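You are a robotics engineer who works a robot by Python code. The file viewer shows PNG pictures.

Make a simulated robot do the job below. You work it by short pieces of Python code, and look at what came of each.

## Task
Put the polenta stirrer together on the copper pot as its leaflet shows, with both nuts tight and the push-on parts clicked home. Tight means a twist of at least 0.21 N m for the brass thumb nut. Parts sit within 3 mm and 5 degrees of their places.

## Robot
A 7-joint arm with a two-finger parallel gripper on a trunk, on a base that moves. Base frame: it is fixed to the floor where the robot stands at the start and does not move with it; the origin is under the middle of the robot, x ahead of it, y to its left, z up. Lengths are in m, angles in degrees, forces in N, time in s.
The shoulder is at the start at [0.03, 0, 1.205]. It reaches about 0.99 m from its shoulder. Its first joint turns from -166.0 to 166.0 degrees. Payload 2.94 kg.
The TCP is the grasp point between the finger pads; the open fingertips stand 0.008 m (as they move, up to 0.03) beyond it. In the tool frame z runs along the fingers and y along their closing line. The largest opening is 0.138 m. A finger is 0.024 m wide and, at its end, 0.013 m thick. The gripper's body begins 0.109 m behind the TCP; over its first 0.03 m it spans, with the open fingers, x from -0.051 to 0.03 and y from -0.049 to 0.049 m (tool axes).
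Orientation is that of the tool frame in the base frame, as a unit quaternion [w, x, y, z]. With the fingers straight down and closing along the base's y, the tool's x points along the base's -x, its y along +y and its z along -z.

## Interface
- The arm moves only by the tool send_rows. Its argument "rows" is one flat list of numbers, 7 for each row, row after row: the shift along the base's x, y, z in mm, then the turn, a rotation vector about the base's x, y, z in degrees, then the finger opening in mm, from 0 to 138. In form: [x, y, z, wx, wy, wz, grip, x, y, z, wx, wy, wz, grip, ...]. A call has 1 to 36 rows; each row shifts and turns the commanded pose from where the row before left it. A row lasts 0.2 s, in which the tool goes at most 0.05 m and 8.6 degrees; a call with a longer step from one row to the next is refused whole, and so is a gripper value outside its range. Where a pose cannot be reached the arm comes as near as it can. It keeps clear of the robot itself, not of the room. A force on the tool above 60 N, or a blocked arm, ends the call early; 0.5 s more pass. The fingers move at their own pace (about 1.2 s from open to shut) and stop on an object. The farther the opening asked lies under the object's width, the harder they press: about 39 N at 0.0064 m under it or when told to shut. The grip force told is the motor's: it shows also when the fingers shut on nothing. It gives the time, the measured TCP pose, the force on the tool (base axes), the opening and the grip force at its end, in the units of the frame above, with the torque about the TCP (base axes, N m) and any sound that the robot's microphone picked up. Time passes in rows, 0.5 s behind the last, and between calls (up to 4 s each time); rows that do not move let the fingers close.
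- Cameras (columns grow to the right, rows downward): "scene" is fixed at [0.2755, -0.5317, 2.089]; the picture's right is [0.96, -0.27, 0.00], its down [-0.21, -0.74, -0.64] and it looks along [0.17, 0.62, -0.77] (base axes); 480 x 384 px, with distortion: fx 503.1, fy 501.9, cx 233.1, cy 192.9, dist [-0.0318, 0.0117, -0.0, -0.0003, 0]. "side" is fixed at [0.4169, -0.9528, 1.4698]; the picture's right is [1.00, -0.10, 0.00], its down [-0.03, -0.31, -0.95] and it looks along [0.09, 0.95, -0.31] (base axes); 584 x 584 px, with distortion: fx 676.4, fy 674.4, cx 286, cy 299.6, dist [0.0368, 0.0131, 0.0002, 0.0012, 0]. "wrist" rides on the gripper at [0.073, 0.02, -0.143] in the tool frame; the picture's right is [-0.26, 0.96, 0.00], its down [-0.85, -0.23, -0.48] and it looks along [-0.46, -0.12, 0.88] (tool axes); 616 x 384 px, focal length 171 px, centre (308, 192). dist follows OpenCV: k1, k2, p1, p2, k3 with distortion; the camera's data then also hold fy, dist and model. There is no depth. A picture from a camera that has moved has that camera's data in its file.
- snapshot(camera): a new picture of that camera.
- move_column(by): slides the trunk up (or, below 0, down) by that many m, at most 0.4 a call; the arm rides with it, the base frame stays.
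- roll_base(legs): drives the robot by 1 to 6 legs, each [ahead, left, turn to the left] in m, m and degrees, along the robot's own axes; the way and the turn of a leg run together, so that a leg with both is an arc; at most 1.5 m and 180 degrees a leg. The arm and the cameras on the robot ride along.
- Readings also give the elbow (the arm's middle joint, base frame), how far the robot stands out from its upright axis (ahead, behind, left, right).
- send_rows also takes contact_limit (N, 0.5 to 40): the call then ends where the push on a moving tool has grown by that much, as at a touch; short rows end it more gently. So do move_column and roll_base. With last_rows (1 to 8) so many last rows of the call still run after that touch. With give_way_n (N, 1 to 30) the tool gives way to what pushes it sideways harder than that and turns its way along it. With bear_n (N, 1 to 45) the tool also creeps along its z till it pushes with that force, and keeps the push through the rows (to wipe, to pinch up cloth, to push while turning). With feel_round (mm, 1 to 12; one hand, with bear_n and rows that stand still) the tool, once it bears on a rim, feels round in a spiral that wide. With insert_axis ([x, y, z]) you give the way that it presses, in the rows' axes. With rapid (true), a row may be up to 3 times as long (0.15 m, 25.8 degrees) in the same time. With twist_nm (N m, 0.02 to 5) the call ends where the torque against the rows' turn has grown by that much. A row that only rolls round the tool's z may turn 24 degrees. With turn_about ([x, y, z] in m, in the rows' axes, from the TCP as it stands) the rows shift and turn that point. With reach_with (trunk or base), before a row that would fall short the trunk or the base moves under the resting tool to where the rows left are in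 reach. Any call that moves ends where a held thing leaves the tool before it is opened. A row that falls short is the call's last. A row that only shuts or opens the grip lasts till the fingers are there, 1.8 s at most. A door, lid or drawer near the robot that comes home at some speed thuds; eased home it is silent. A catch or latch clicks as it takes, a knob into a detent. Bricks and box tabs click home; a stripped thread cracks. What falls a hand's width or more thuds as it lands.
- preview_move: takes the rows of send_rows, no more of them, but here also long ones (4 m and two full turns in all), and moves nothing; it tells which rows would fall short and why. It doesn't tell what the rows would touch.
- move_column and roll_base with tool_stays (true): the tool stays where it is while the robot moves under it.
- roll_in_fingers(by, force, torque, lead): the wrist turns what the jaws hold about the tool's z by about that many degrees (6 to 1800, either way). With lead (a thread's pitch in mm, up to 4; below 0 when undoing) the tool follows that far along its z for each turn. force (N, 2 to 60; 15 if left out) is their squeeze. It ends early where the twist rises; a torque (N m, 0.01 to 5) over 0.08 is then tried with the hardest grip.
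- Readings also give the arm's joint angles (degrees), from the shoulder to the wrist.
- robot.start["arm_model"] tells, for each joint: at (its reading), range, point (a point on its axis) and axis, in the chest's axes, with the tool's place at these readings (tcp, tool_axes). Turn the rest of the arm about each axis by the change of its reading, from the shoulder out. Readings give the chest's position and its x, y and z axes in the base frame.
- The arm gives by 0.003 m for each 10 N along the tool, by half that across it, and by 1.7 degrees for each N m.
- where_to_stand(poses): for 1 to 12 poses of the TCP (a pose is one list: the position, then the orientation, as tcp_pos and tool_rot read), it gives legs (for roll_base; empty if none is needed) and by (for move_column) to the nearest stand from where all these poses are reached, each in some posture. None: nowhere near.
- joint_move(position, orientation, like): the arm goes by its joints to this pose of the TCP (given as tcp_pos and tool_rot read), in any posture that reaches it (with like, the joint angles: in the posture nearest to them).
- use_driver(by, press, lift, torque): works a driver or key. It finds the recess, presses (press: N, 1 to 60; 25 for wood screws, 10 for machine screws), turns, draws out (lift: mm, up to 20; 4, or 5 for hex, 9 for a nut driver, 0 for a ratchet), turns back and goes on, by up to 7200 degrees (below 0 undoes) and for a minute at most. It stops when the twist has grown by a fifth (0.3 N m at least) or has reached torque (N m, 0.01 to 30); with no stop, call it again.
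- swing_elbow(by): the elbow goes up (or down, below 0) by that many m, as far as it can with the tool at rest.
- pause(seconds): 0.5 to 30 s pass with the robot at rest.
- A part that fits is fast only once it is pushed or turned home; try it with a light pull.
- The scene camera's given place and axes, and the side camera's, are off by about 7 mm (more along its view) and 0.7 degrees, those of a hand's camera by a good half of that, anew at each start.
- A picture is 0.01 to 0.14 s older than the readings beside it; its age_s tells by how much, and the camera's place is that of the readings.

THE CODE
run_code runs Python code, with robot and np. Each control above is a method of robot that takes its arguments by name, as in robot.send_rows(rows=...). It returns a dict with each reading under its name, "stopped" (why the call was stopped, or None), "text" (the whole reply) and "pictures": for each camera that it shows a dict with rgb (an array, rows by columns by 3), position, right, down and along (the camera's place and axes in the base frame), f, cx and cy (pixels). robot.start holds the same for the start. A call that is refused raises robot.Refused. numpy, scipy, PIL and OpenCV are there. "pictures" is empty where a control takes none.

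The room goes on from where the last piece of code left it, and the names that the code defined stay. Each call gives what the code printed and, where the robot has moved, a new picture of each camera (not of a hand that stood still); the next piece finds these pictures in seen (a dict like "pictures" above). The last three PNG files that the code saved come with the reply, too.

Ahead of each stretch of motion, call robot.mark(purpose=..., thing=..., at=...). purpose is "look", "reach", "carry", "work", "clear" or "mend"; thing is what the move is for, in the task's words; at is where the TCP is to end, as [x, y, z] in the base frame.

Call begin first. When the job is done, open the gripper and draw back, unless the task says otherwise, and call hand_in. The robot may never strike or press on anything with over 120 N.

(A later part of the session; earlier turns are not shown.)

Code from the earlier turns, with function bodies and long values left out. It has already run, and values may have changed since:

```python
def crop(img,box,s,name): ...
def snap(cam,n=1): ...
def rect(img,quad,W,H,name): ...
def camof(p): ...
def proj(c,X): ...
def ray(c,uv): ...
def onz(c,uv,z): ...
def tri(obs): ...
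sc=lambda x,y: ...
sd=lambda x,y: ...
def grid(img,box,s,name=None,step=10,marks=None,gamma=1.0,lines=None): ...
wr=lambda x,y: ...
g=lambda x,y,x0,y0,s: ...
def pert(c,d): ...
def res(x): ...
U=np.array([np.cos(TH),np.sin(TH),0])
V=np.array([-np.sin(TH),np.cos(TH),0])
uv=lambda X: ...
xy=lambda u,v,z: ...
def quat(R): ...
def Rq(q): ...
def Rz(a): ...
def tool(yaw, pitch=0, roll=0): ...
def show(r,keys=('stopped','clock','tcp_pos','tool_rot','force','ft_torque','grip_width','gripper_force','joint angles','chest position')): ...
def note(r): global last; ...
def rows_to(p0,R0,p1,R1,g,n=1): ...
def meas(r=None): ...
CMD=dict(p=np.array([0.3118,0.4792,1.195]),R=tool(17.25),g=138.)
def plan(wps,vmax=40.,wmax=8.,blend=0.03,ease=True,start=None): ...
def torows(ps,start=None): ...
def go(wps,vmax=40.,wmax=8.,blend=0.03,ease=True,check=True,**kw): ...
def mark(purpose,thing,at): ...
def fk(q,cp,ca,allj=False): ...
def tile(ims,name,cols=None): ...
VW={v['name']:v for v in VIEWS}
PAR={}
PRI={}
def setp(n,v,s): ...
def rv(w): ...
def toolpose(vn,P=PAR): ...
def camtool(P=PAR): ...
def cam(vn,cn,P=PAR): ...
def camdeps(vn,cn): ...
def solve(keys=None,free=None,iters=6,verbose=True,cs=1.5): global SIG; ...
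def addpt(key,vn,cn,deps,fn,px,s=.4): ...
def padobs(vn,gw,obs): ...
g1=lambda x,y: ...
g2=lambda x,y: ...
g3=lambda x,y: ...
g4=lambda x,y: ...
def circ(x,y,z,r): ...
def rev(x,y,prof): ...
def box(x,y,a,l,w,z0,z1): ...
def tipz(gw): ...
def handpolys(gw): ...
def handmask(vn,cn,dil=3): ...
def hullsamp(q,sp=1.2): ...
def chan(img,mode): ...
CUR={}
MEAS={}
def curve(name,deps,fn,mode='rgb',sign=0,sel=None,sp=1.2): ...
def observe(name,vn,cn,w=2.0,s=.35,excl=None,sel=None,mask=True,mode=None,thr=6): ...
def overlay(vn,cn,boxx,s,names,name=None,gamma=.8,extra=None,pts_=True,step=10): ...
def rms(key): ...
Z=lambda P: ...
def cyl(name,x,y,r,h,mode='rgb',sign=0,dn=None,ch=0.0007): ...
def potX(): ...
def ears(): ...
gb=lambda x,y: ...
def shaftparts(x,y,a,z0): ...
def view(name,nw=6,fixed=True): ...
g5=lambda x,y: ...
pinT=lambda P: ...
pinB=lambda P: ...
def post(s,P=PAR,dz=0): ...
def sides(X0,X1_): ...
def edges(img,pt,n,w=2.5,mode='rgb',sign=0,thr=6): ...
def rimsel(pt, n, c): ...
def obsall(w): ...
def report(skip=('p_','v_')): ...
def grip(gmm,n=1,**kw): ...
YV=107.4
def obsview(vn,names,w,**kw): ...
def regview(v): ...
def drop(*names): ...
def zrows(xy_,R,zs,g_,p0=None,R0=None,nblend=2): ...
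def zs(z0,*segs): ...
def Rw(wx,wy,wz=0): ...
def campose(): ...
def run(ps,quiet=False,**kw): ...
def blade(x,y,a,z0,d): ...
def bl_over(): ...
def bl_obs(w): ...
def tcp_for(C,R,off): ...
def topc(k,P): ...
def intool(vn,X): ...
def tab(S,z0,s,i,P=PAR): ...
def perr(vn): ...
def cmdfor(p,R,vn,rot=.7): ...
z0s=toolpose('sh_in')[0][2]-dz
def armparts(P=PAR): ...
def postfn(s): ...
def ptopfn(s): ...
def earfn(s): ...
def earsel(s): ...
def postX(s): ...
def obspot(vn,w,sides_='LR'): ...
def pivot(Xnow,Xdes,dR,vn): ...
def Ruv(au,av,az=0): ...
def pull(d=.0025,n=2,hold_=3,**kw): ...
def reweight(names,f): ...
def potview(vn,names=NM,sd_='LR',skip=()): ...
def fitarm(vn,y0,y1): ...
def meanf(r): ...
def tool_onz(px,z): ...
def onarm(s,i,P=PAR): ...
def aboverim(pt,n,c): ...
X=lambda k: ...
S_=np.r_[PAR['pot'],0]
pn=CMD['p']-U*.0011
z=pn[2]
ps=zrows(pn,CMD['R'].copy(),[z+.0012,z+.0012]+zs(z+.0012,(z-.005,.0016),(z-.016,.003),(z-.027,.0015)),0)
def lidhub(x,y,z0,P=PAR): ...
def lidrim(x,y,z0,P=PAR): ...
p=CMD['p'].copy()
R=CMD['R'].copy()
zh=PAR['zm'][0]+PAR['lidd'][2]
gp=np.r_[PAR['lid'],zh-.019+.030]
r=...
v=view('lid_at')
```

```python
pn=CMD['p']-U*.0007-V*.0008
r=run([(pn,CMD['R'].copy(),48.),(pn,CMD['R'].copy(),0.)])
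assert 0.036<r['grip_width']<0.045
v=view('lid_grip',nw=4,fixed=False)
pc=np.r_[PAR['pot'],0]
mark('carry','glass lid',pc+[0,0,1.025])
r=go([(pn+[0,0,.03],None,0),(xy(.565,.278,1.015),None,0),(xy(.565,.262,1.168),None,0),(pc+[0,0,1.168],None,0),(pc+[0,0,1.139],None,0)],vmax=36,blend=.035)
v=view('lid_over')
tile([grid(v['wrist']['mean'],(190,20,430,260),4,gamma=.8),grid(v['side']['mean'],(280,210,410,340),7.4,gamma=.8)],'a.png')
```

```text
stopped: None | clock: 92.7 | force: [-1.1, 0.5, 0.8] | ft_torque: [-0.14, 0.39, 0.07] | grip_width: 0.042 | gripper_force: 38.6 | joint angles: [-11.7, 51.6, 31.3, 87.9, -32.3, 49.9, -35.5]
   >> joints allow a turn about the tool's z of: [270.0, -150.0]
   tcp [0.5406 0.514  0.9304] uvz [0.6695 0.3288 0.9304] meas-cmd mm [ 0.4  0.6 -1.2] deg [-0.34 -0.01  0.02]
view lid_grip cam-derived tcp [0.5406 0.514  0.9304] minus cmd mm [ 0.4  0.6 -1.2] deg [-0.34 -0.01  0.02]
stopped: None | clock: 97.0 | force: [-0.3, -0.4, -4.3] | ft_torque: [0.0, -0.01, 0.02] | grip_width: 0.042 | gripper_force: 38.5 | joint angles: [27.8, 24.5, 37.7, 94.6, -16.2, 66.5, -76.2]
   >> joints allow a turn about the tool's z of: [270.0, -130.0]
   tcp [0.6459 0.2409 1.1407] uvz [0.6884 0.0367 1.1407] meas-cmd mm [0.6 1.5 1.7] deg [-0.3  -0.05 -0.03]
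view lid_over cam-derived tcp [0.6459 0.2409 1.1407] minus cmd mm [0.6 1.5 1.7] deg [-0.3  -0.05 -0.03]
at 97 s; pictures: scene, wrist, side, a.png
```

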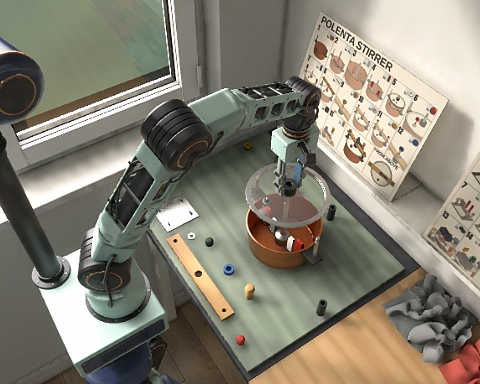

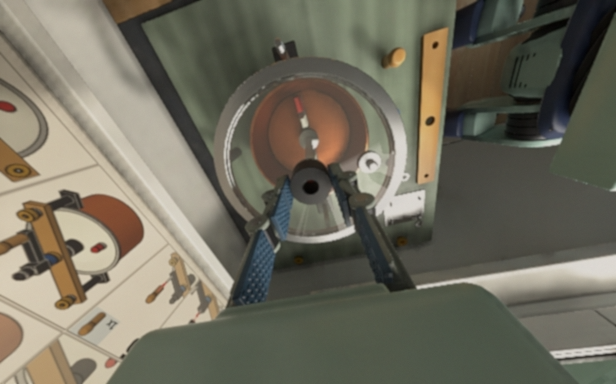

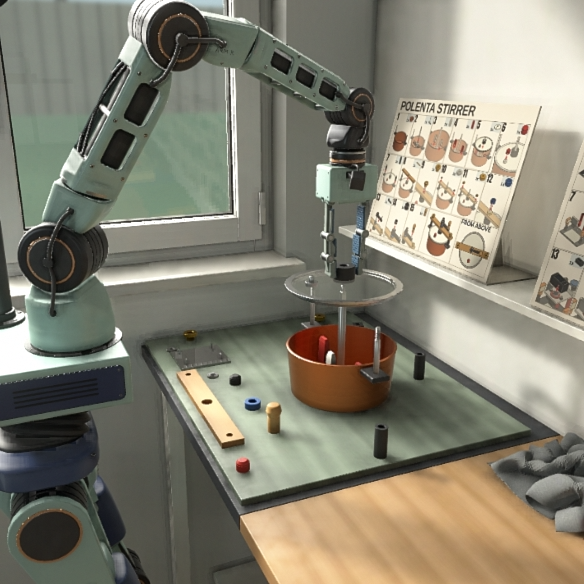

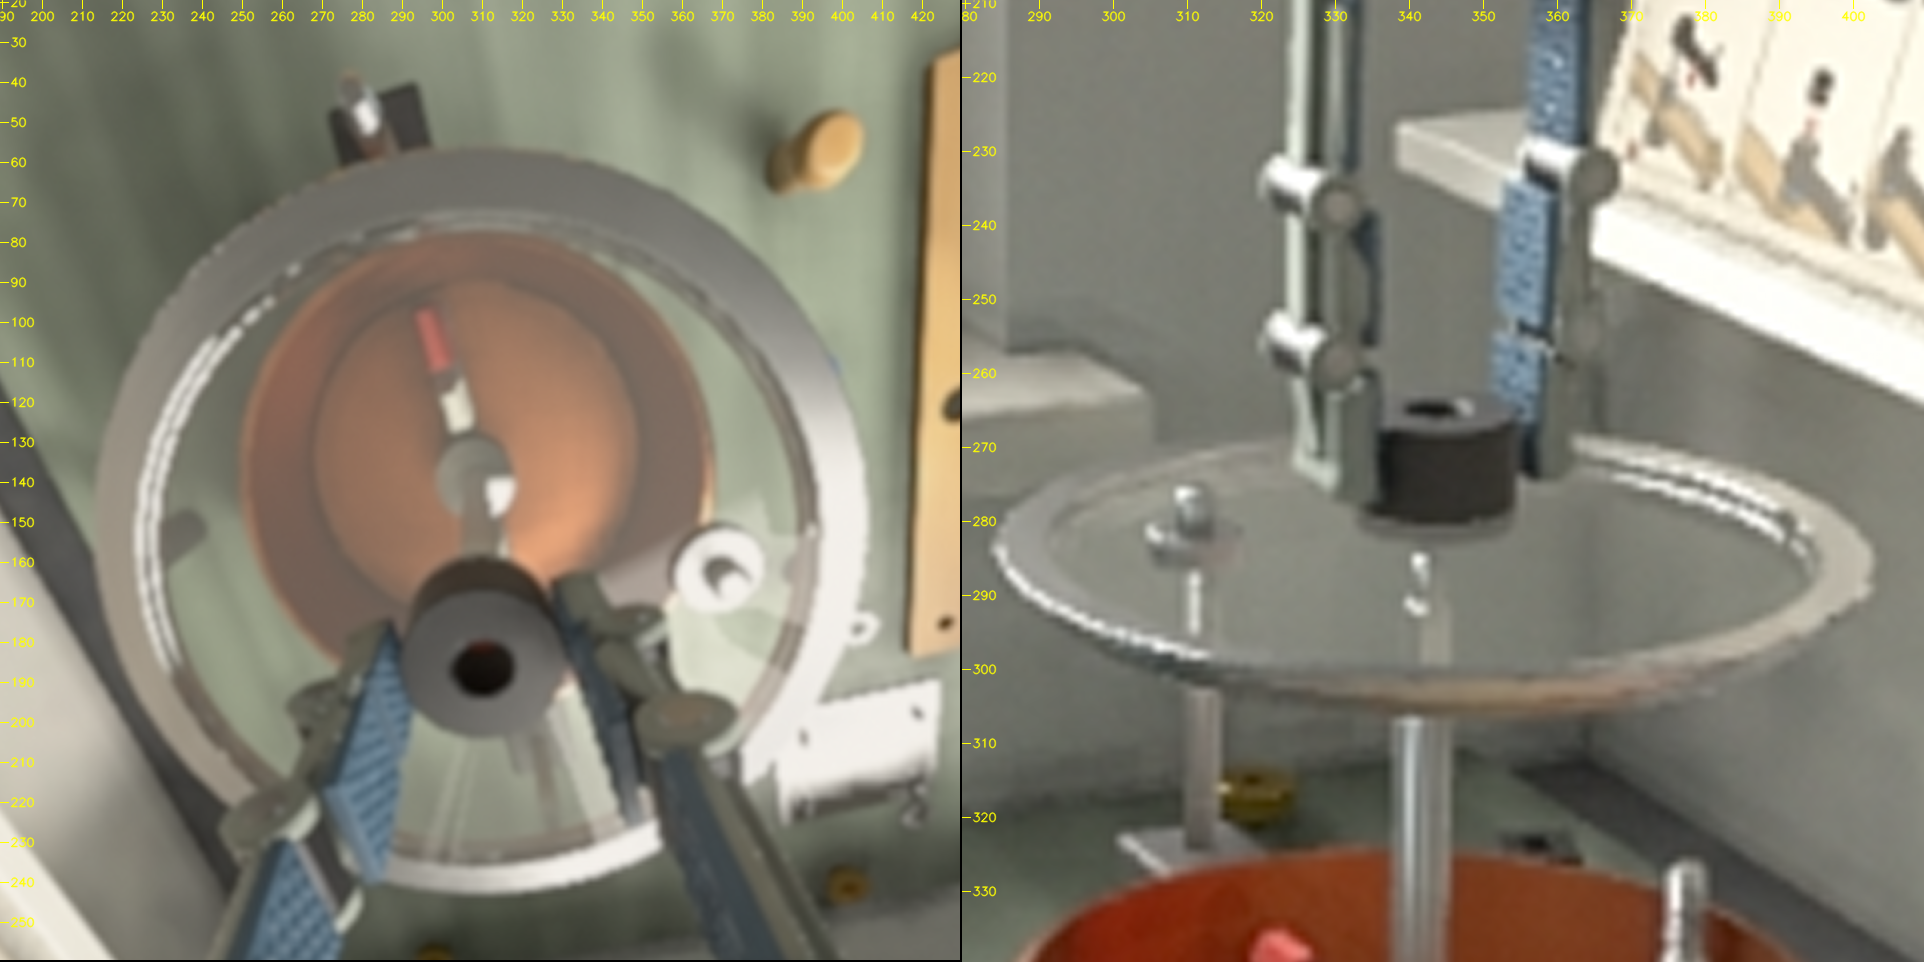

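```python
def held(name,vn,fnlocal,x0,sig,mode='lum',sign=1):
    setp(name,x0,sig); curve(name+'_c',[name],lambda P:fnlocal(*P[name]),mode,sign,sp=1.)
# shaft's upper part from the unobstructed pictures
setp('st',PAR['pot'],.0012)
curve('rodtop',['st'],lambda P:rev(*P['st'],[(.0069,z0s+.12),(.0069,z0s+.172)]),'rgb',sp=1.)
for w in (2,1.3):
    for cn in('side','scene'): observe('rodtop','lid_at',cn,w,sel=sides(S_+[0,0,.9],S_+[0,0,1.]),mask=False,thr=3)
    solve(free=['st'],verbose=False)
print('shaft top',uv(np.r_[PAR['st'],0]),SIG['st'],'pot',uv(pc))
for w in (2.5,1.3):
    obsview('lid_over',['bridge','brhR','brhC','brhL'],w); observe('rimtop','lid_over','wrist',w,thr=4,sel=lambda pt,n,c:(pt[:,1]<165)&(pt[:,1]>95)); observe('earR','lid_over','wrist',w,excl=[postX(-1)],sel=lambda pt,n,c:pt[:,1]<54); solve(free=['v_lid_over'],verbose=False)
print(PAR['v_lid_over'],uv(toolpose('lid_over')[0]))
p,R=toolpose('lid_over')
held('lh','lid_over',lambda x,y,z:lidhub(x,y,z),[p[0],p[1],p[2]-.0585],[.005,.005,.001])
for cams in(['wrist'],['side','scene'],['wrist','side','scene']):
    drop('lh_c')
    for w in (2.5,1.3):
        for cn in cams: observe('lh_c','lid_over',cn,w,mask=(cn=='scene'),sel=(lambda pt,n,c:np.abs(n[:,0])<.8) if cn=='wrist' else ((lambda pt,n,c:(n[:,0]>-.5)&(n[:,1]>-.3)) if cn=='side' else None))
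        solve(free=['lh'],verbose=False)
    print(cams,uv(PAR['lh']),SIG['lh'])
tile([overlay('lid_over','wrist',(270,120,350,215),8,['lh_c','rodtop']),overlay('lid_over','side',(315,250,375,330),9.5,['lh_c','rodtop']),overlay('lid_over','scene',(262,165,312,225),12,['lh_c','rodtop'])],'a.png')
grid(VW['lid_over']['wrist']['mean'],(0,80,230,384),4,'b.png',0);
```

```text
shaft top [0.6892 0.0363 0.    ] [0.0002 0.0007] pot [0.6873 0.0354 0.    ]
[ 0.0002  0.0015  0.0002 -0.0004 -0.0002  0.0002] [0.6878 0.0367 1.1409]
['wrist'] [0.6871 0.0349 1.0844] [0.0001 0.0002 0.0004]
['side', 'scene'] [0.6869 0.0345 1.0817] [0.0003 0.0005 0.0003]
['wrist', 'side', 'scene'] [0.6876 0.0358 1.0816] [0.0001 0.0001 0.0002]
at 97 s; pictures: a.png, b.png
```

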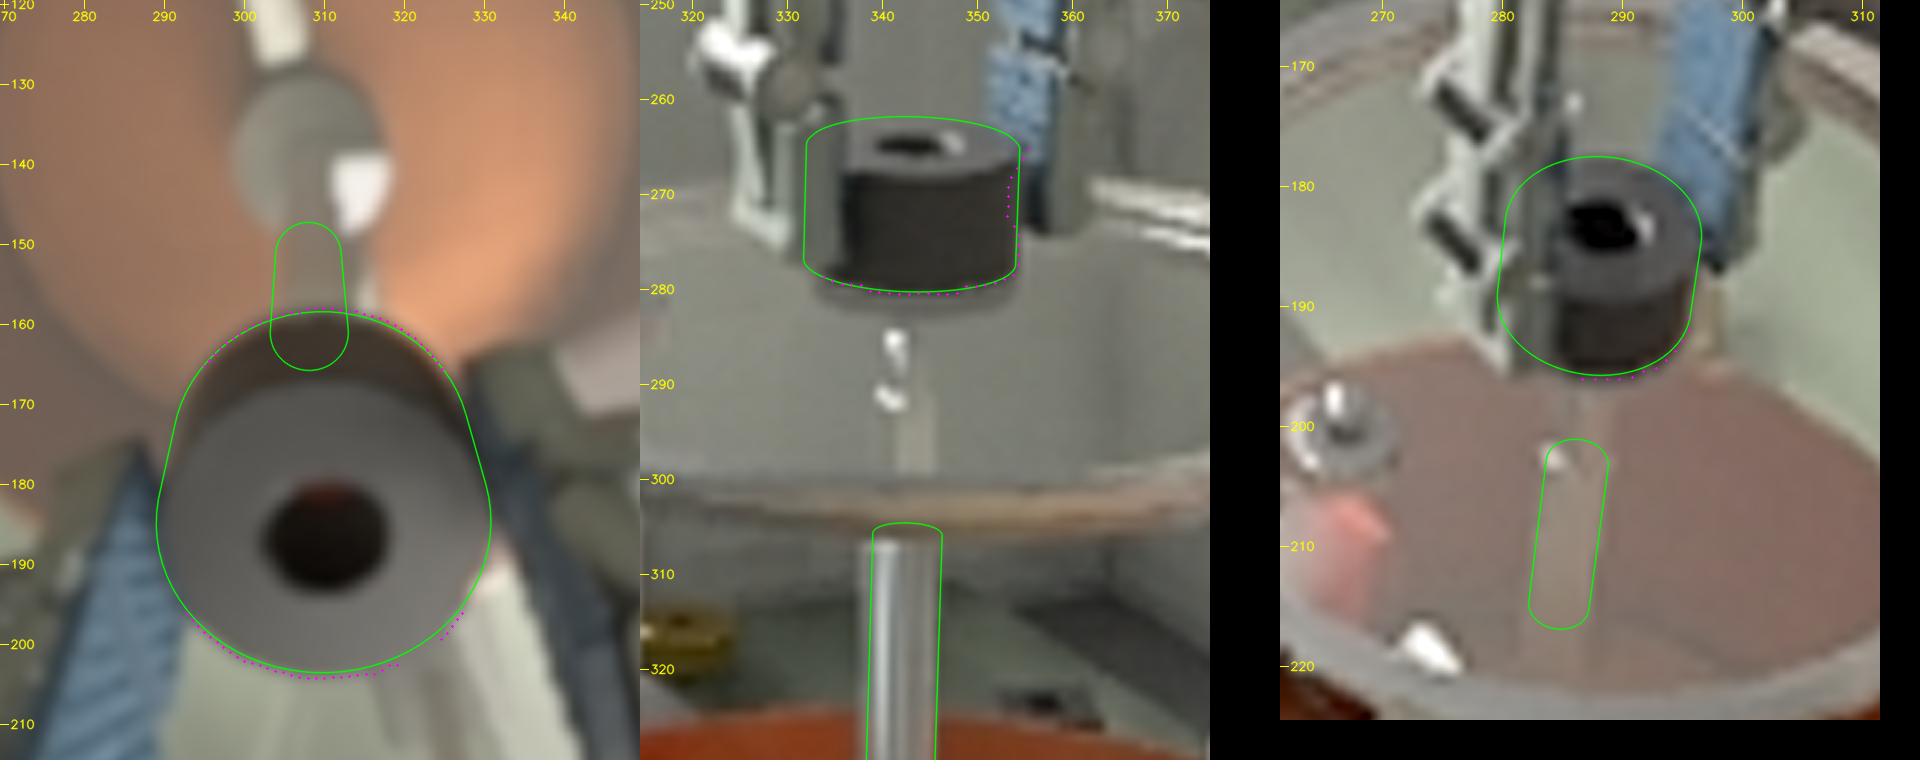

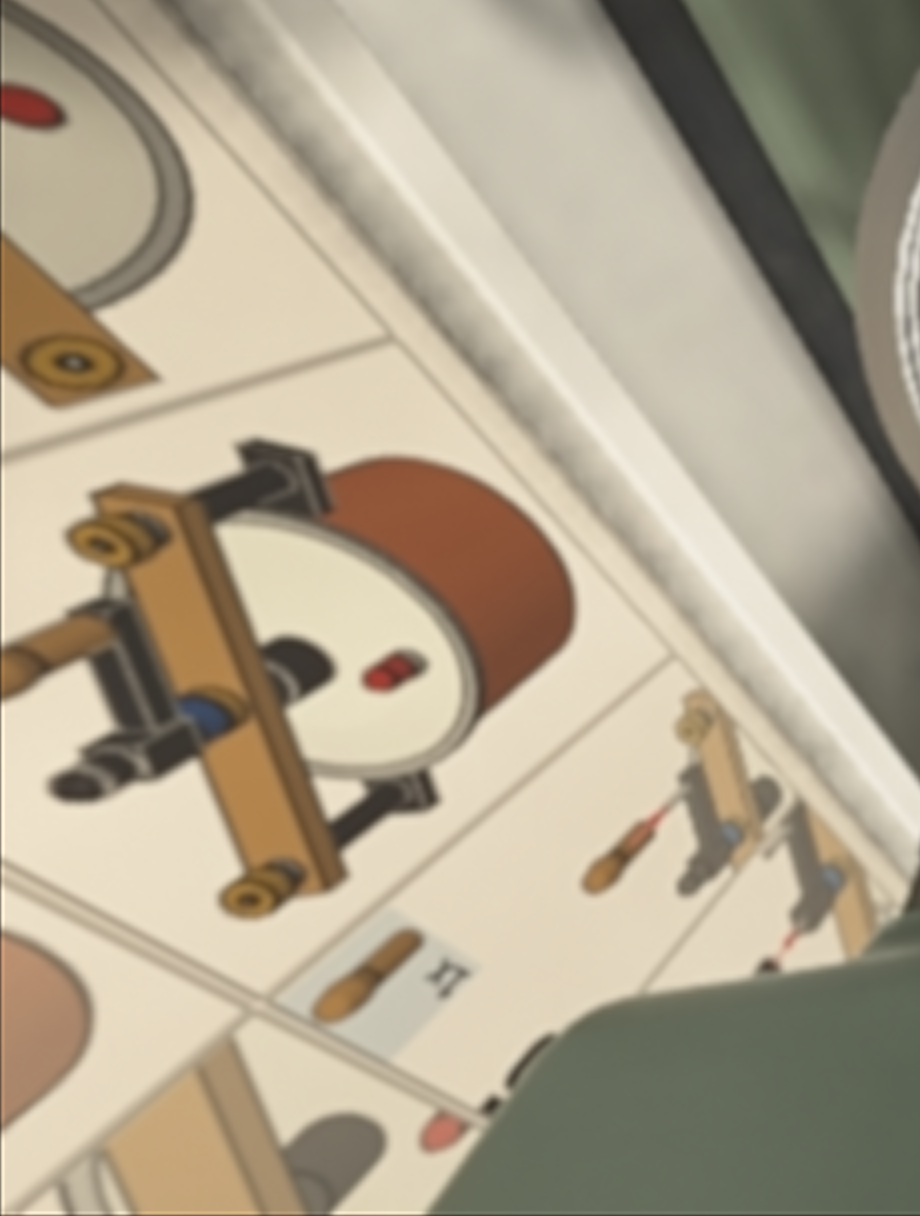

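```python
z=CMD['p'][2]
ps=zrows(CMD['p']+U*.0002,Rw(.2,0)@CMD['R'],zs(z,(z-.030,.004),(1.036,.005),(1.016,.002)),0); print(len(ps))
r=run(ps,contact_limit=7)
v=view('lid_on')
tile([grid(v['wrist']['mean'],(190,20,430,260),4,gamma=.8),grid(v['side']['mean'],(280,270,410,400),7.4,gamma=.8)],'a.png')
```

```text
33
stopped: stopped in row 32: the force on the tool changed by as much as was asked; the commanded pose now lies on the row's line, as far along as the tool got | clock: 103.9 | force: [0.8, 0.5, -2.7] | ft_torque: [0.06, -0.17, -0.04] | grip_width: 0.042 | gripper_force: 38.7 | joint angles: [24.3, 33.2, 32.8, 102.5, -22.3, 50.9, -71.6]
   >> joints allow a turn about the tool's z of: [310.0, -130.0] / stopped in row 32: the force on the tool changed by as much as was asked; the commanded pose now lies on the row's line, as far along as the tool got
   tcp [0.6443 0.2407 1.0243] uvz [0.6868 0.037  1.0243] meas-cmd mm [-1.2  1.3  0. ] deg [-0.08  0.12 -0.01]
view lid_on cam-derived tcp [0.6443 0.2407 1.0243] minus cmd mm [-1.2  1.3  0. ] deg [-0.08  0.12 -0.01]
at 104 s; pictures: scene, wrist, side, a.png
```

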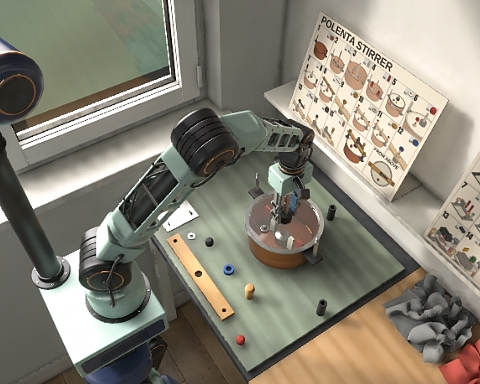

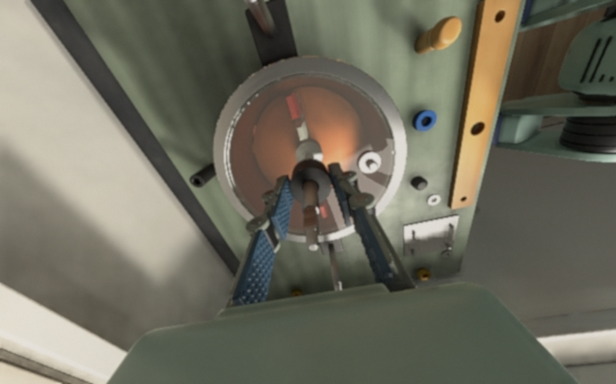

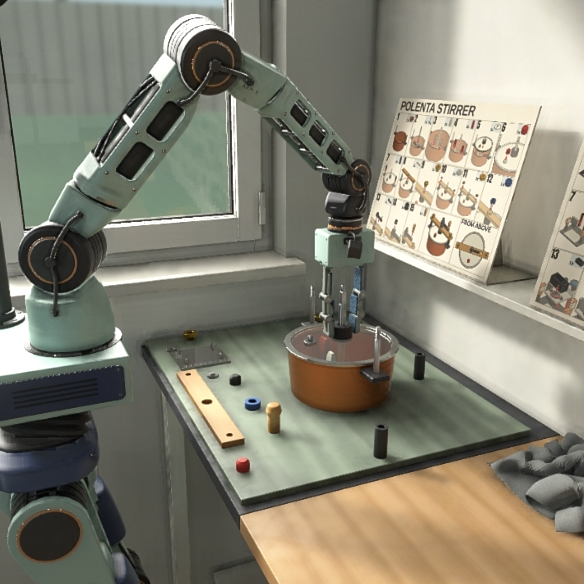

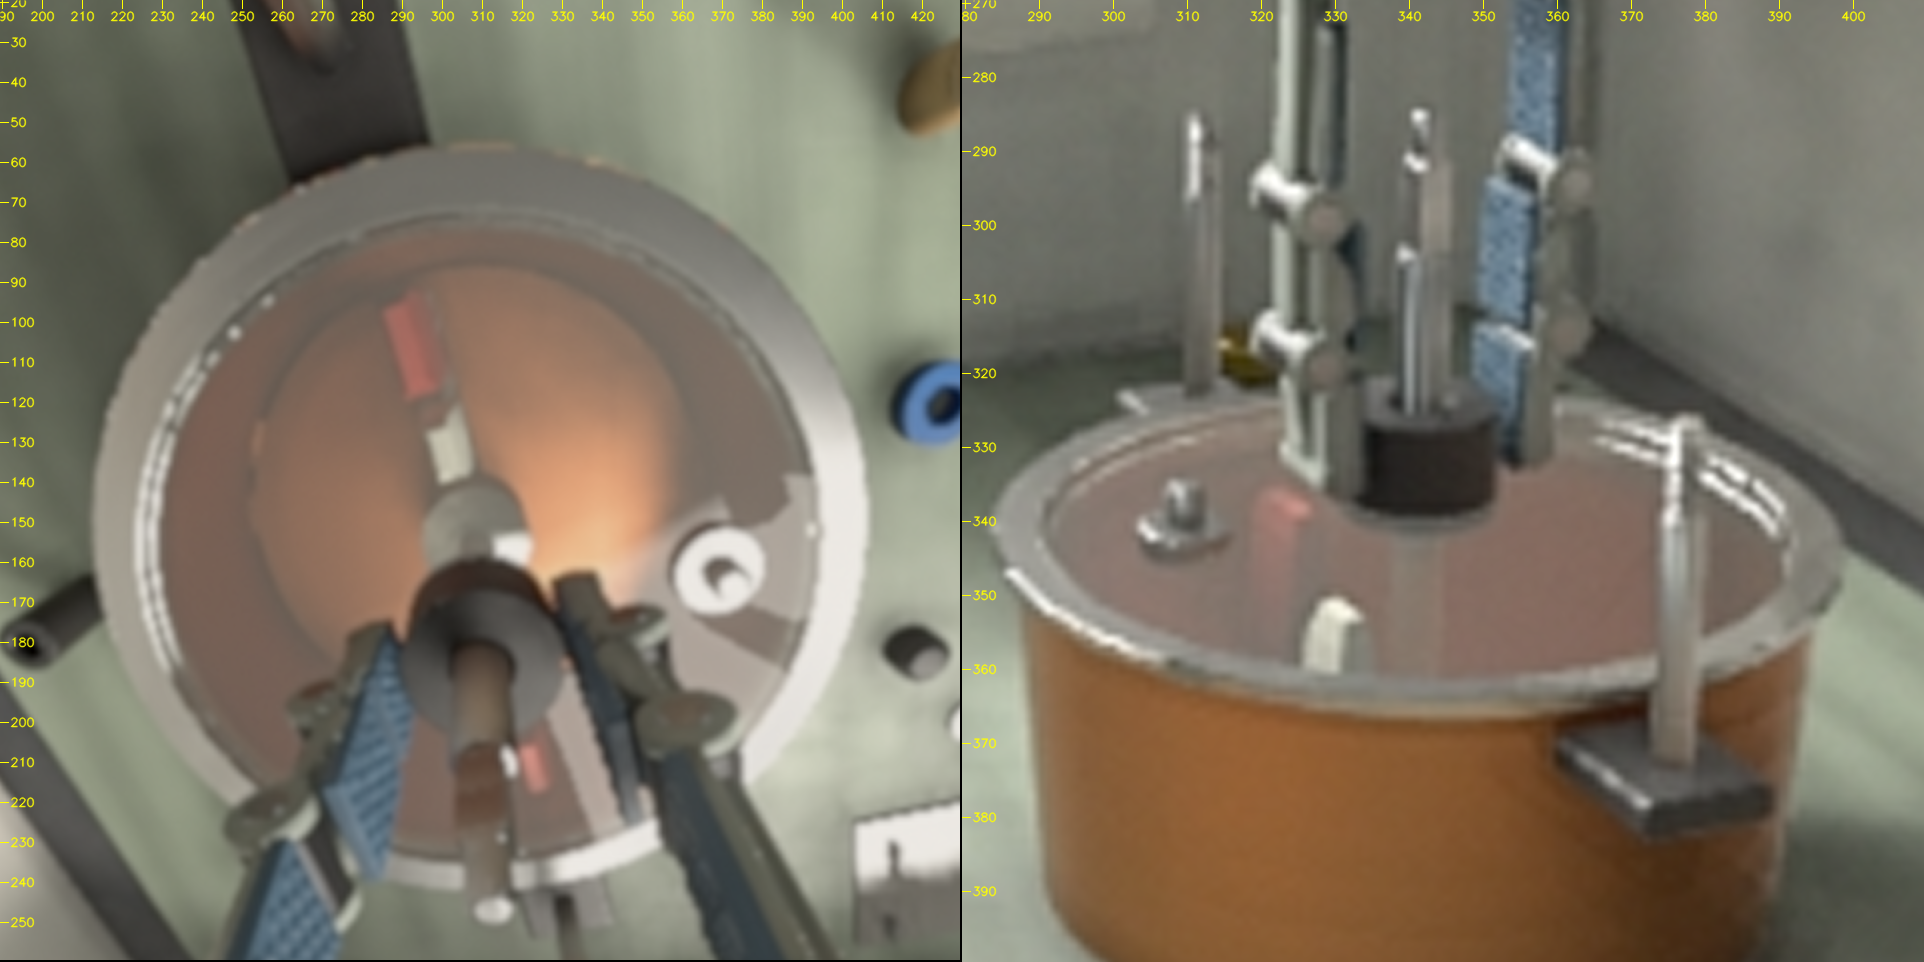

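```python
zm=PAR['zm'][0]
p=CMD['p'].copy(); R=CMD['R'].copy()
Rc=tool(40); gp=np.r_[PAR['red'],zm+.004+.030]; print(uv(gp))
mark('clear','glass lid',p+[0,0,.08])
r=run([(p-[0,0,.0005],R,56.)])
mark('reach','red vent cap',gp)
r=go([(p+[0,0,.05]-V*.008,R,56),(xy(.675,-.02,1.11),tool(103),54),(xy(.56,-.10,1.06),tool(72),42),(gp+[0,0,.07],Rc,38),(gp,Rc,38)],blend=.035)
v=view('red_at')
for w in (2.5,1.3):
    obsview('red_at',['red','bridge','brhR','brhC','slv2'],w); solve(free=['v_red_at'],verbose=False)
print(PAR['v_red_at'],uv(toolpose('red_at')[0]),'cap in tool',intool('red_at',np.r_[PAR['red'],zm]))
tile([overlay('red_at','wrist',(270,130,350,210),9,['red']),overlay('red_at','side',(215,430,275,490),12,['red'])],'a.png')
tile([grid(v['side']['mean'],(280,275,410,385),7,gamma=.8),grid(v['scene']['mean'],(240,170,330,275),8,gamma=.8)],'b.png')
```

```text
[ 0.416  -0.1536  0.9058]
stopped: None | clock: 104.7 | force: [0.7, -0.1, -1.0] | ft_torque: [-0.01, -0.01, 0.01] | grip_width: 0.0566 | gripper_force: 0.1 | joint angles: [24.3, 33.4, 32.7, 102.5, -22.4, 50.7, -71.5]
   >> joints allow a turn about the tool's z of: [310.0, -130.0]
   tcp [0.6449 0.2403 1.0229] uvz [0.6872 0.0365 1.0229] meas-cmd mm [-0.6  0.9 -0.9] deg [-0.15  0.05 -0.12]
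stopped: None | clock: 108.2 | force: [-0.1, -0.1, 0.0] | ft_torque: [0.02, 0.01, 0.02] | grip_width: 0.0387 | gripper_force: 0.1 | joint angles: [45.4, 26.3, 6.0, 143.7, -14.2, 10.3, -48.7]
   >> joints allow a turn about the tool's z of: [300.0, -180.0]
   tcp [ 0.4441 -0.0213  0.9035] uvz [ 0.4174 -0.1531  0.9035] meas-cmd mm [ 1.2  0.9 -2.3] deg [ 0.02 -0.1  -0.07]
view red_at cam-derived tcp [ 0.4441 -0.0213  0.9035] minus cmd mm [ 1.2  0.9 -2.3] deg [ 0.02 -0.1  -0.07]
[ 0.0002  0.0006  0.0005 -0.0007  0.0005 -0.0002] [ 0.4168 -0.1524  0.9033] cap in tool [ 0.0012 -0.0008  0.0315]
at 108 s; pictures: scene, wrist, side, a.png, b.png
```

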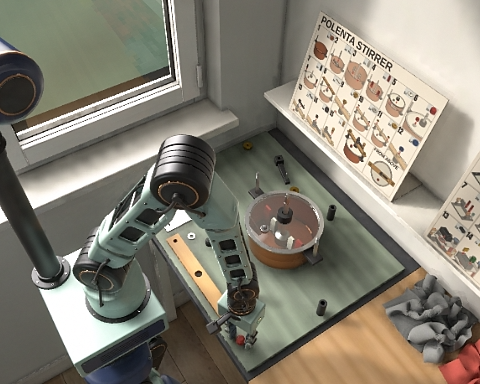

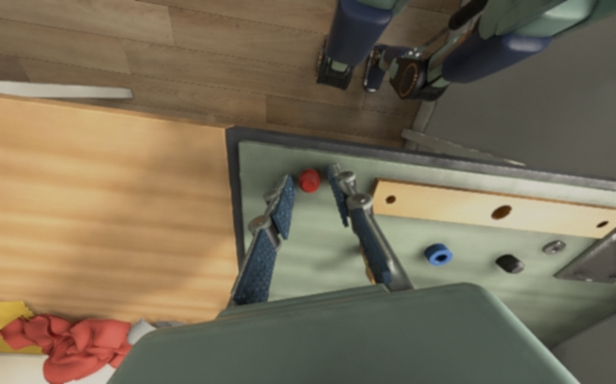

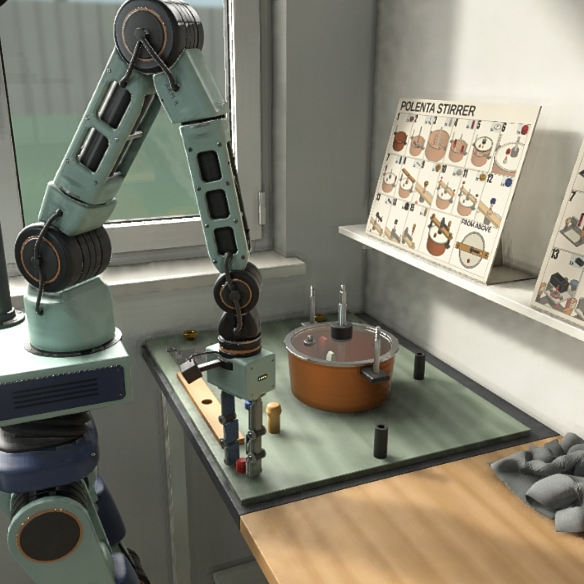

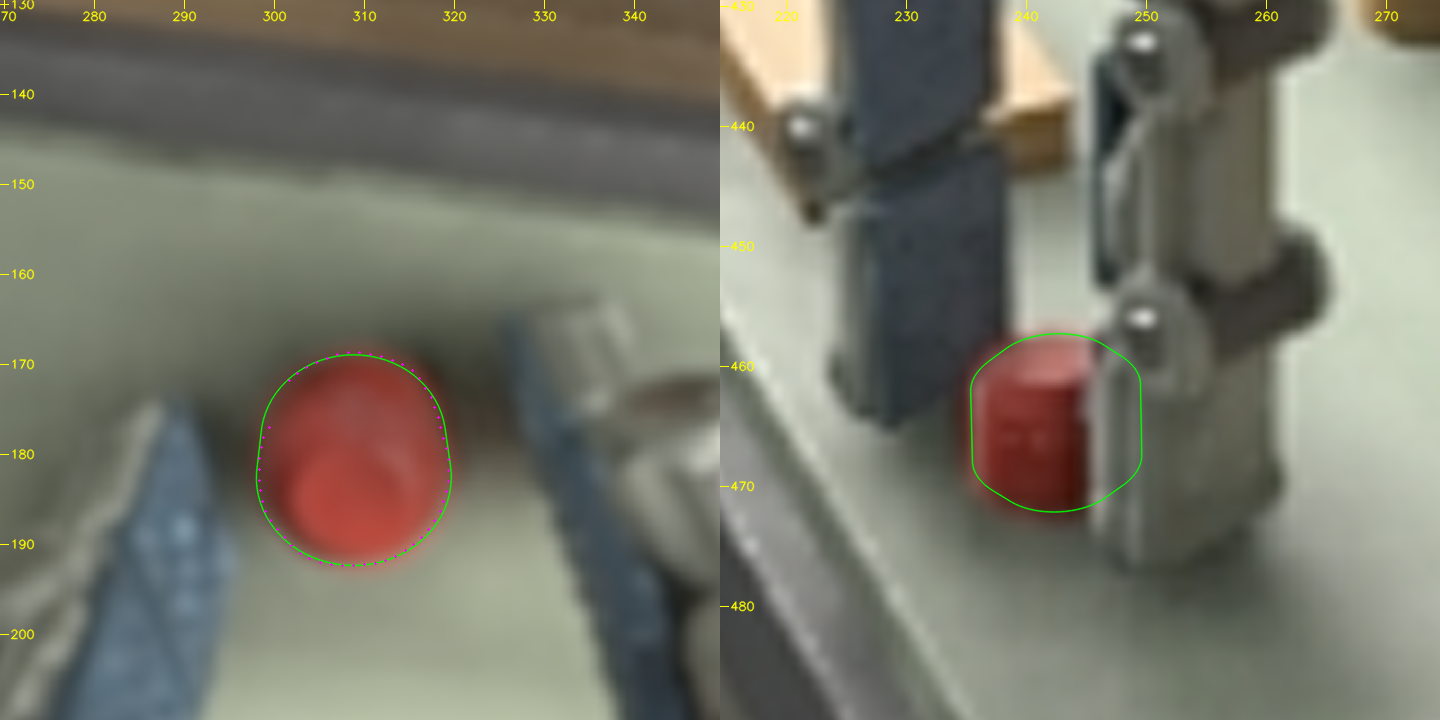

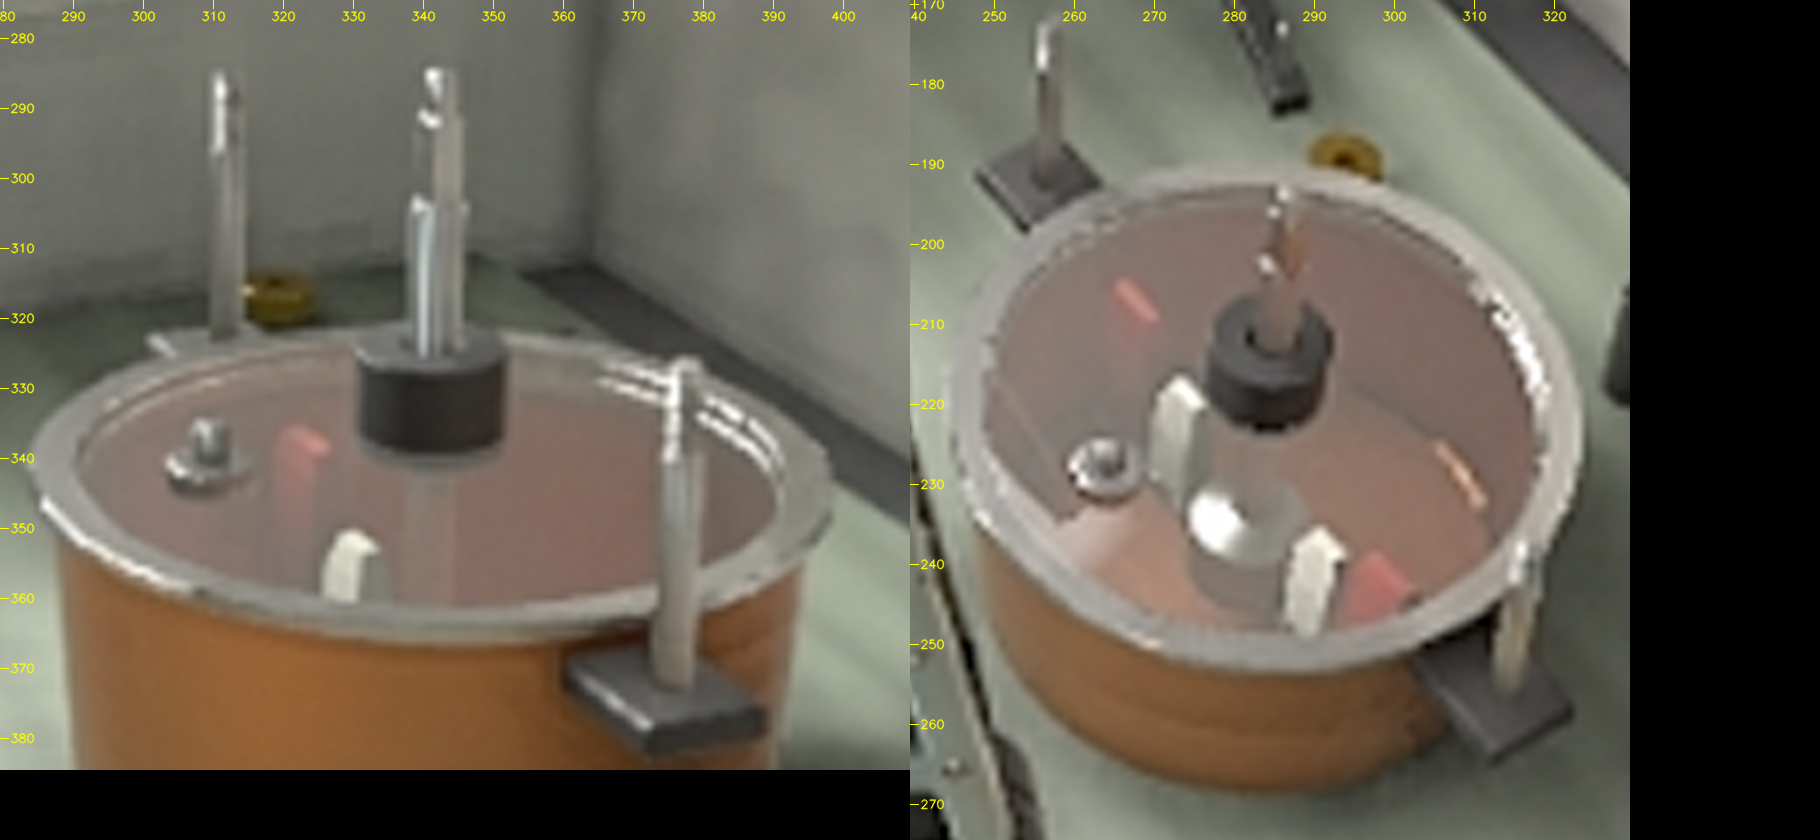

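```python
pn=CMD['p']+CMD['R']@np.array([.001,-.0008,0])+[0,0,.0008]
r=run([(pn,CMD['R'].copy(),28.),(pn,CMD['R'].copy(),0.)])
v=view('red_grip',nw=4,fixed=False)
for w in (2.5,1.3): obsview('lid_on',['bridge','brhR','brhC','brhL','blue','blk'],w); obspot('lid_on',w,'R'); solve(free=['v_lid_on'],verbose=False)
setp('nipd',[.0115,.026,.004,.037],[.002,.004,.001,.004]); setp('nip0',PAR['p_nip'][:2],.003)
curve('nf0',['nip0','nipd','zm'],lambda P:rev(*P['nip0'],[(P['nipd'][0],Z(P)+P['nipd'][1]-.004),(P['nipd'][0],Z(P)+P['nipd'][1])]),'rgb',sp=1.)
curve('np0',['nip0','nipd','zm'],lambda P:circ(*P['nip0'],Z(P)+P['nipd'][3],P['nipd'][2]-.0003),'rgb',sp=1.)
for w in (3,2,1.3):
    for vn in('w2_at','r2_at','r1_at','w1_pre','lid_at'): observe('nf0',vn,'wrist',w,thr=3,s=.5)
    for vn in('w2_at','r2_at'): observe('np0',vn,'wrist',w,thr=3)
    solve(free=['nip0','nipd'],verbose=False)
print(PAR['nipd'],uv(np.r_[PAR['nip0'],0])-uv(np.r_[PAR['lid'],0]))
zl=toolpose('lid_on')[0][2]-.0590
setp('nip',[*(PAR['pot']+PAR['nip0']-PAR['lid']),zl],[.002,.002,.001])
curve('nf',['nip'],lambda P:rev(*P['nip'][:2],[(PAR['nipd'][0],P['nip'][2]+PAR['nipd'][1]-.004),(PAR['nipd'][0],P['nip'][2]+PAR['nipd'][1])]),'rgb',sp=1.)
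curve('np',['nip'],lambda P:rev(*P['nip'][:2],[(PAR['nipd'][2],P['nip'][2]+PAR['nipd'][1]),(PAR['nipd'][2],P['nip'][2]+PAR['nipd'][3])]),'rgb',sp=1.)
print(uv(PAR['nip']))
tile([overlay('w2_at','wrist',(460,25,530,95),8,['nf0','np0']),overlay('r2_at','wrist',(355,65,401,111),12,['nf0','np0']),overlay('lid_on','wrist',(350,140,390,180),14,['nf','np']),
      overlay('red_at','side',(295,325,323,353),20,['nf','np'],step=5),overlay('red_at','scene',(250,214,278,242),20,['nf','np'],step=5)],'a.png',3)
```

```text
stopped: None | clock: 109.0 | force: [-0.2, 0.2, -0.9] | ft_torque: [-0.02, -0.01, -0.03] | grip_width: 0.0214 | gripper_force: 38.9 | joint angles: [45.6, 26.1, 6.0, 143.8, -14.2, 10.5, -48.9]
   >> joints allow a turn about the tool's z of: [300.0, -180.0]
   tcp [ 0.4429 -0.0228  0.9041] uvz [ 0.4158 -0.1542  0.9041] meas-cmd mm [ 0.2  0.6 -2.6] deg [ 0.01 -0.05 -0.09]
view red_grip cam-derived tcp [ 0.4429 -0.0228  0.9041] minus cmd mm [ 0.2  0.6 -2.6] deg [ 0.01 -0.05 -0.09]
[0.0111 0.0263 0.0045 0.0357] [-0.0657  0.0003  0.    ]
[0.6217 0.0357 0.9646]
at 109 s; pictures: scene, wrist, side, a.png
```

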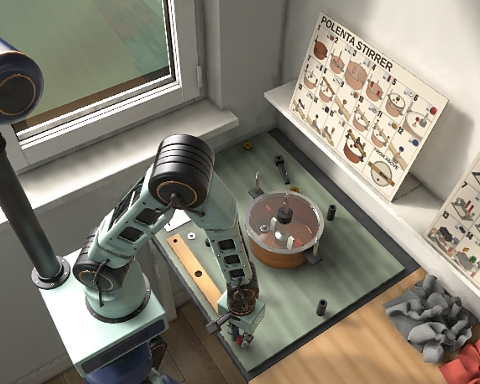

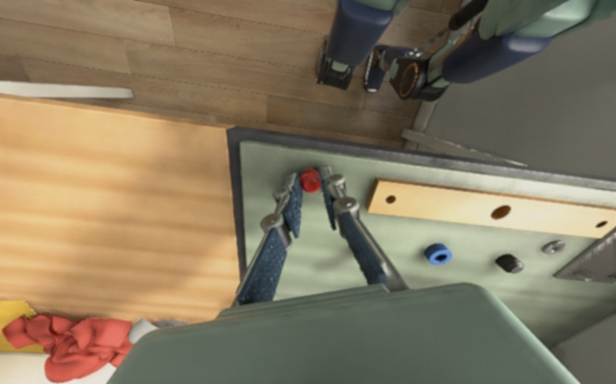

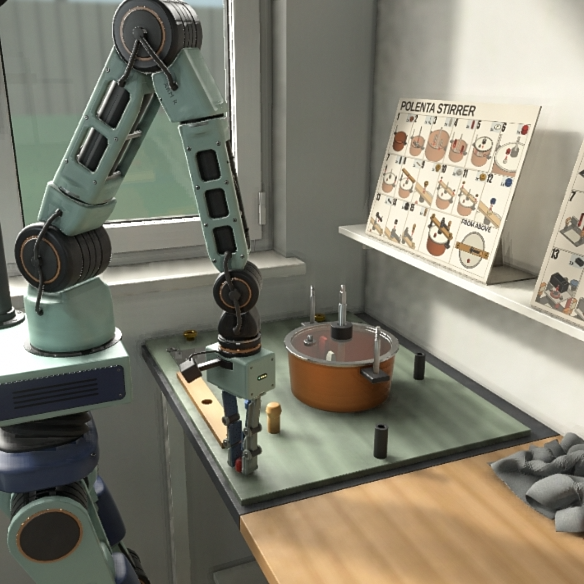

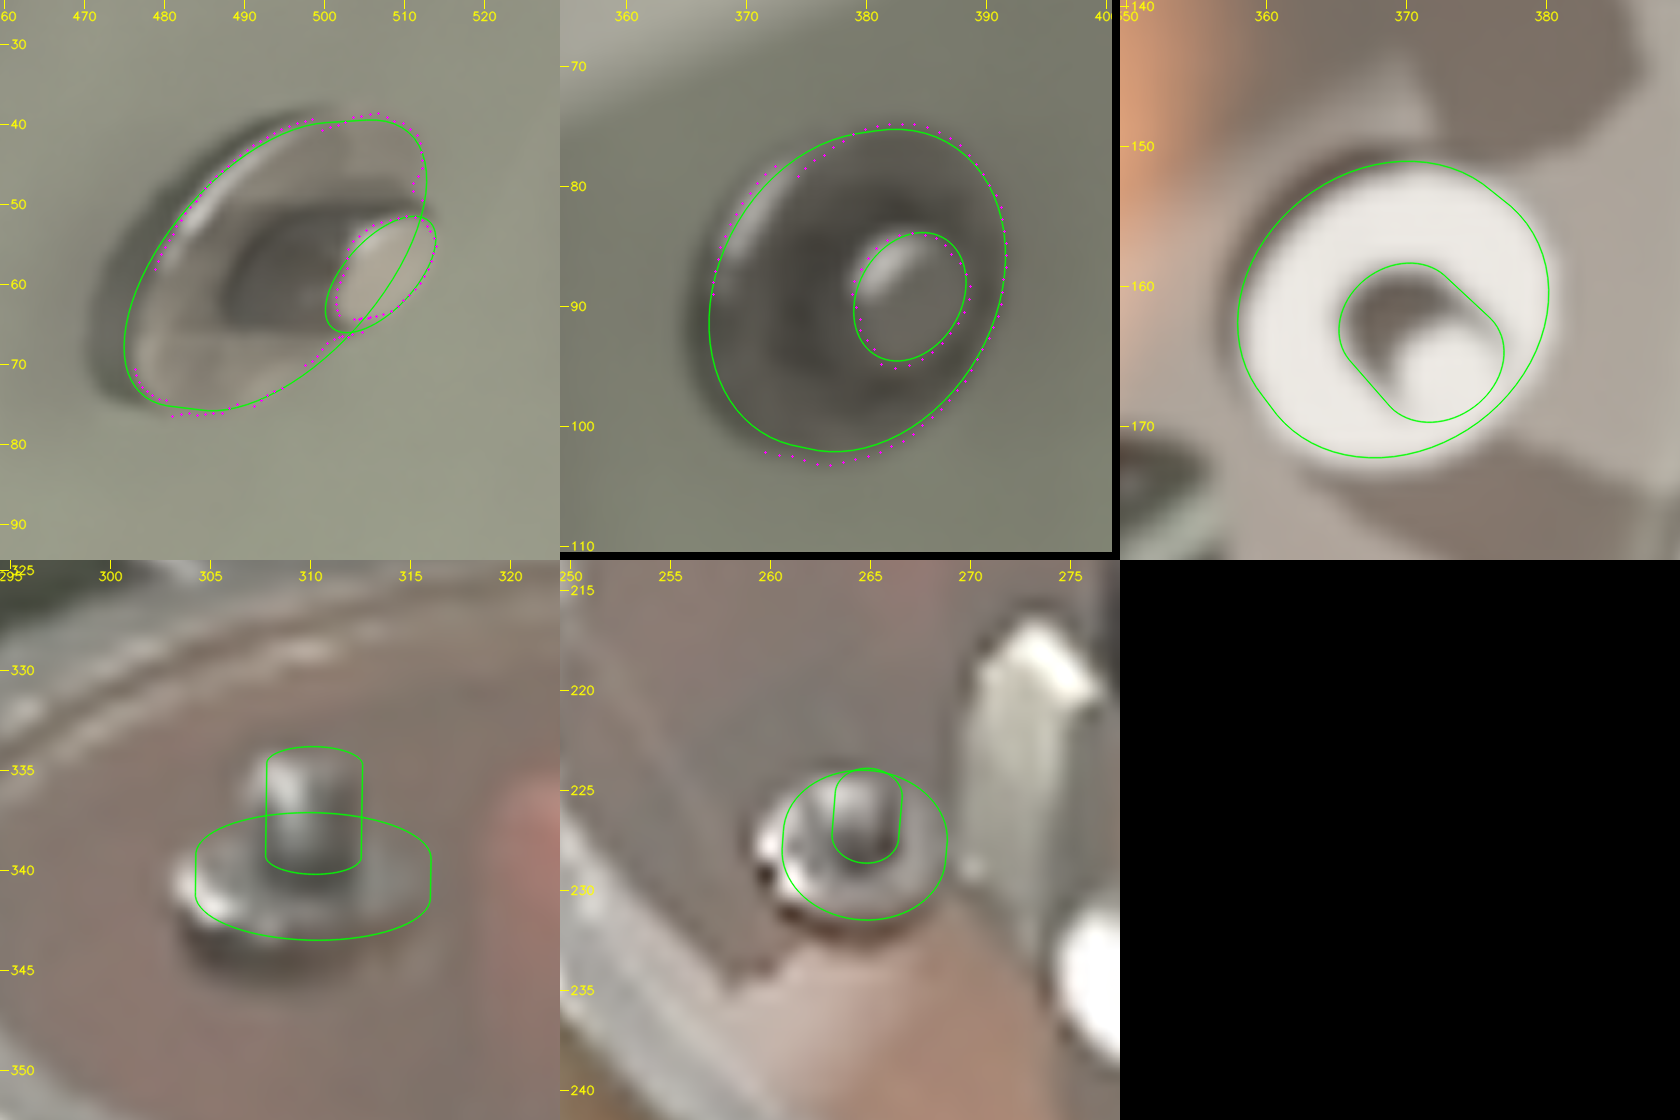

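```python
PAR['nipd'][:]=[.0117,.0238,.0045,.0355]; PAR['nip'][:2]=xy(.6204,.0352,0)[:2]
for w in (2.5,1.3): obsview('red_grip',['bridge','brhR','brhC','blue','blk'],w); solve(free=['v_red_grip'],verbose=False)
hold=intool('red_grip',np.r_[PAR['red'],zm]); print(hold); hold[1]=0
Rc=tool(30); tp=tcp_for(np.r_[PAR['nip'][:2],PAR['nip'][2]+PAR['nipd'][3]+.010],Rc,hold); print(uv(tp))
mark('carry','red vent cap',tp-[0,0,.022])
r=go([(CMD['p']+[0,0,.05],None,0),(xy(.50,-.07,1.05),tool(35),0),(tp+[0,0,.035],Rc,0),(tp,Rc,0)],blend=.04)
v=view('red_over')
curve('lrim2',['nip'],lambda P:lidrim(*PAR['pot'],P['nip'][2],P),'outer',sp=2.5)
for w in (2.5,1.3): obsview('red_over',['bridge','brhR','brhC','brhL','blue','blk','slv2'],w); obspot('red_over',w,'LR'); solve(free=['v_red_over'],verbose=False)
p,R=toolpose('red_over'); b_=p+R@hold; print(PAR['v_red_over'],uv(p),'cap foot',uv(b_))
capfn=lambda x,y,z:rev(x,y,[(.0105,z),(.0107,z+.0135),(.007,z+.0185)])
H=[capfn(*b_)]
tile([overlay('red_over','wrist',(285,145,335,205),12,['nf','np'],extra=H,step=5),grid(v['wrist']['mean'],(285,145,335,205),12,gamma=.8,step=5),overlay('red_over','side',(290,305,330,353),15,['nf','np'],extra=H,step=5)],'a.png')
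```

```text
[-0.     -0.0002  0.0325]
[0.6204 0.0352 1.0427]
stopped: None | clock: 111.9 | force: [-0.7, 0.6, -0.2] | ft_torque: [0.01, -0.01, -0.03] | grip_width: 0.0214 | gripper_force: 38.9 | joint angles: [21.2, 21.0, 25.9, 115.6, -12.6, 46.0, -0.6]
   >> joints allow a turn about the tool's z of: [240.0, -210.0]
   tcp [0.5818 0.2201 1.0417] uvz [0.621  0.0361 1.0417] meas-cmd mm [ 0.4  1.  -1. ] deg [-0.02  0.05 -0.14]
view red_over cam-derived tcp [0.5818 0.2201 1.0417] minus cmd mm [ 0.4  1.  -1. ] deg [-0.02  0.05 -0.14]
[ 0.001   0.001  -0.0014  0.0006 -0.0003 -0.0009] [0.6214 0.0357 1.0408] cap foot [0.6214 0.0357 1.0082]
at 112 s; pictures: scene, wrist, side, a.png
```

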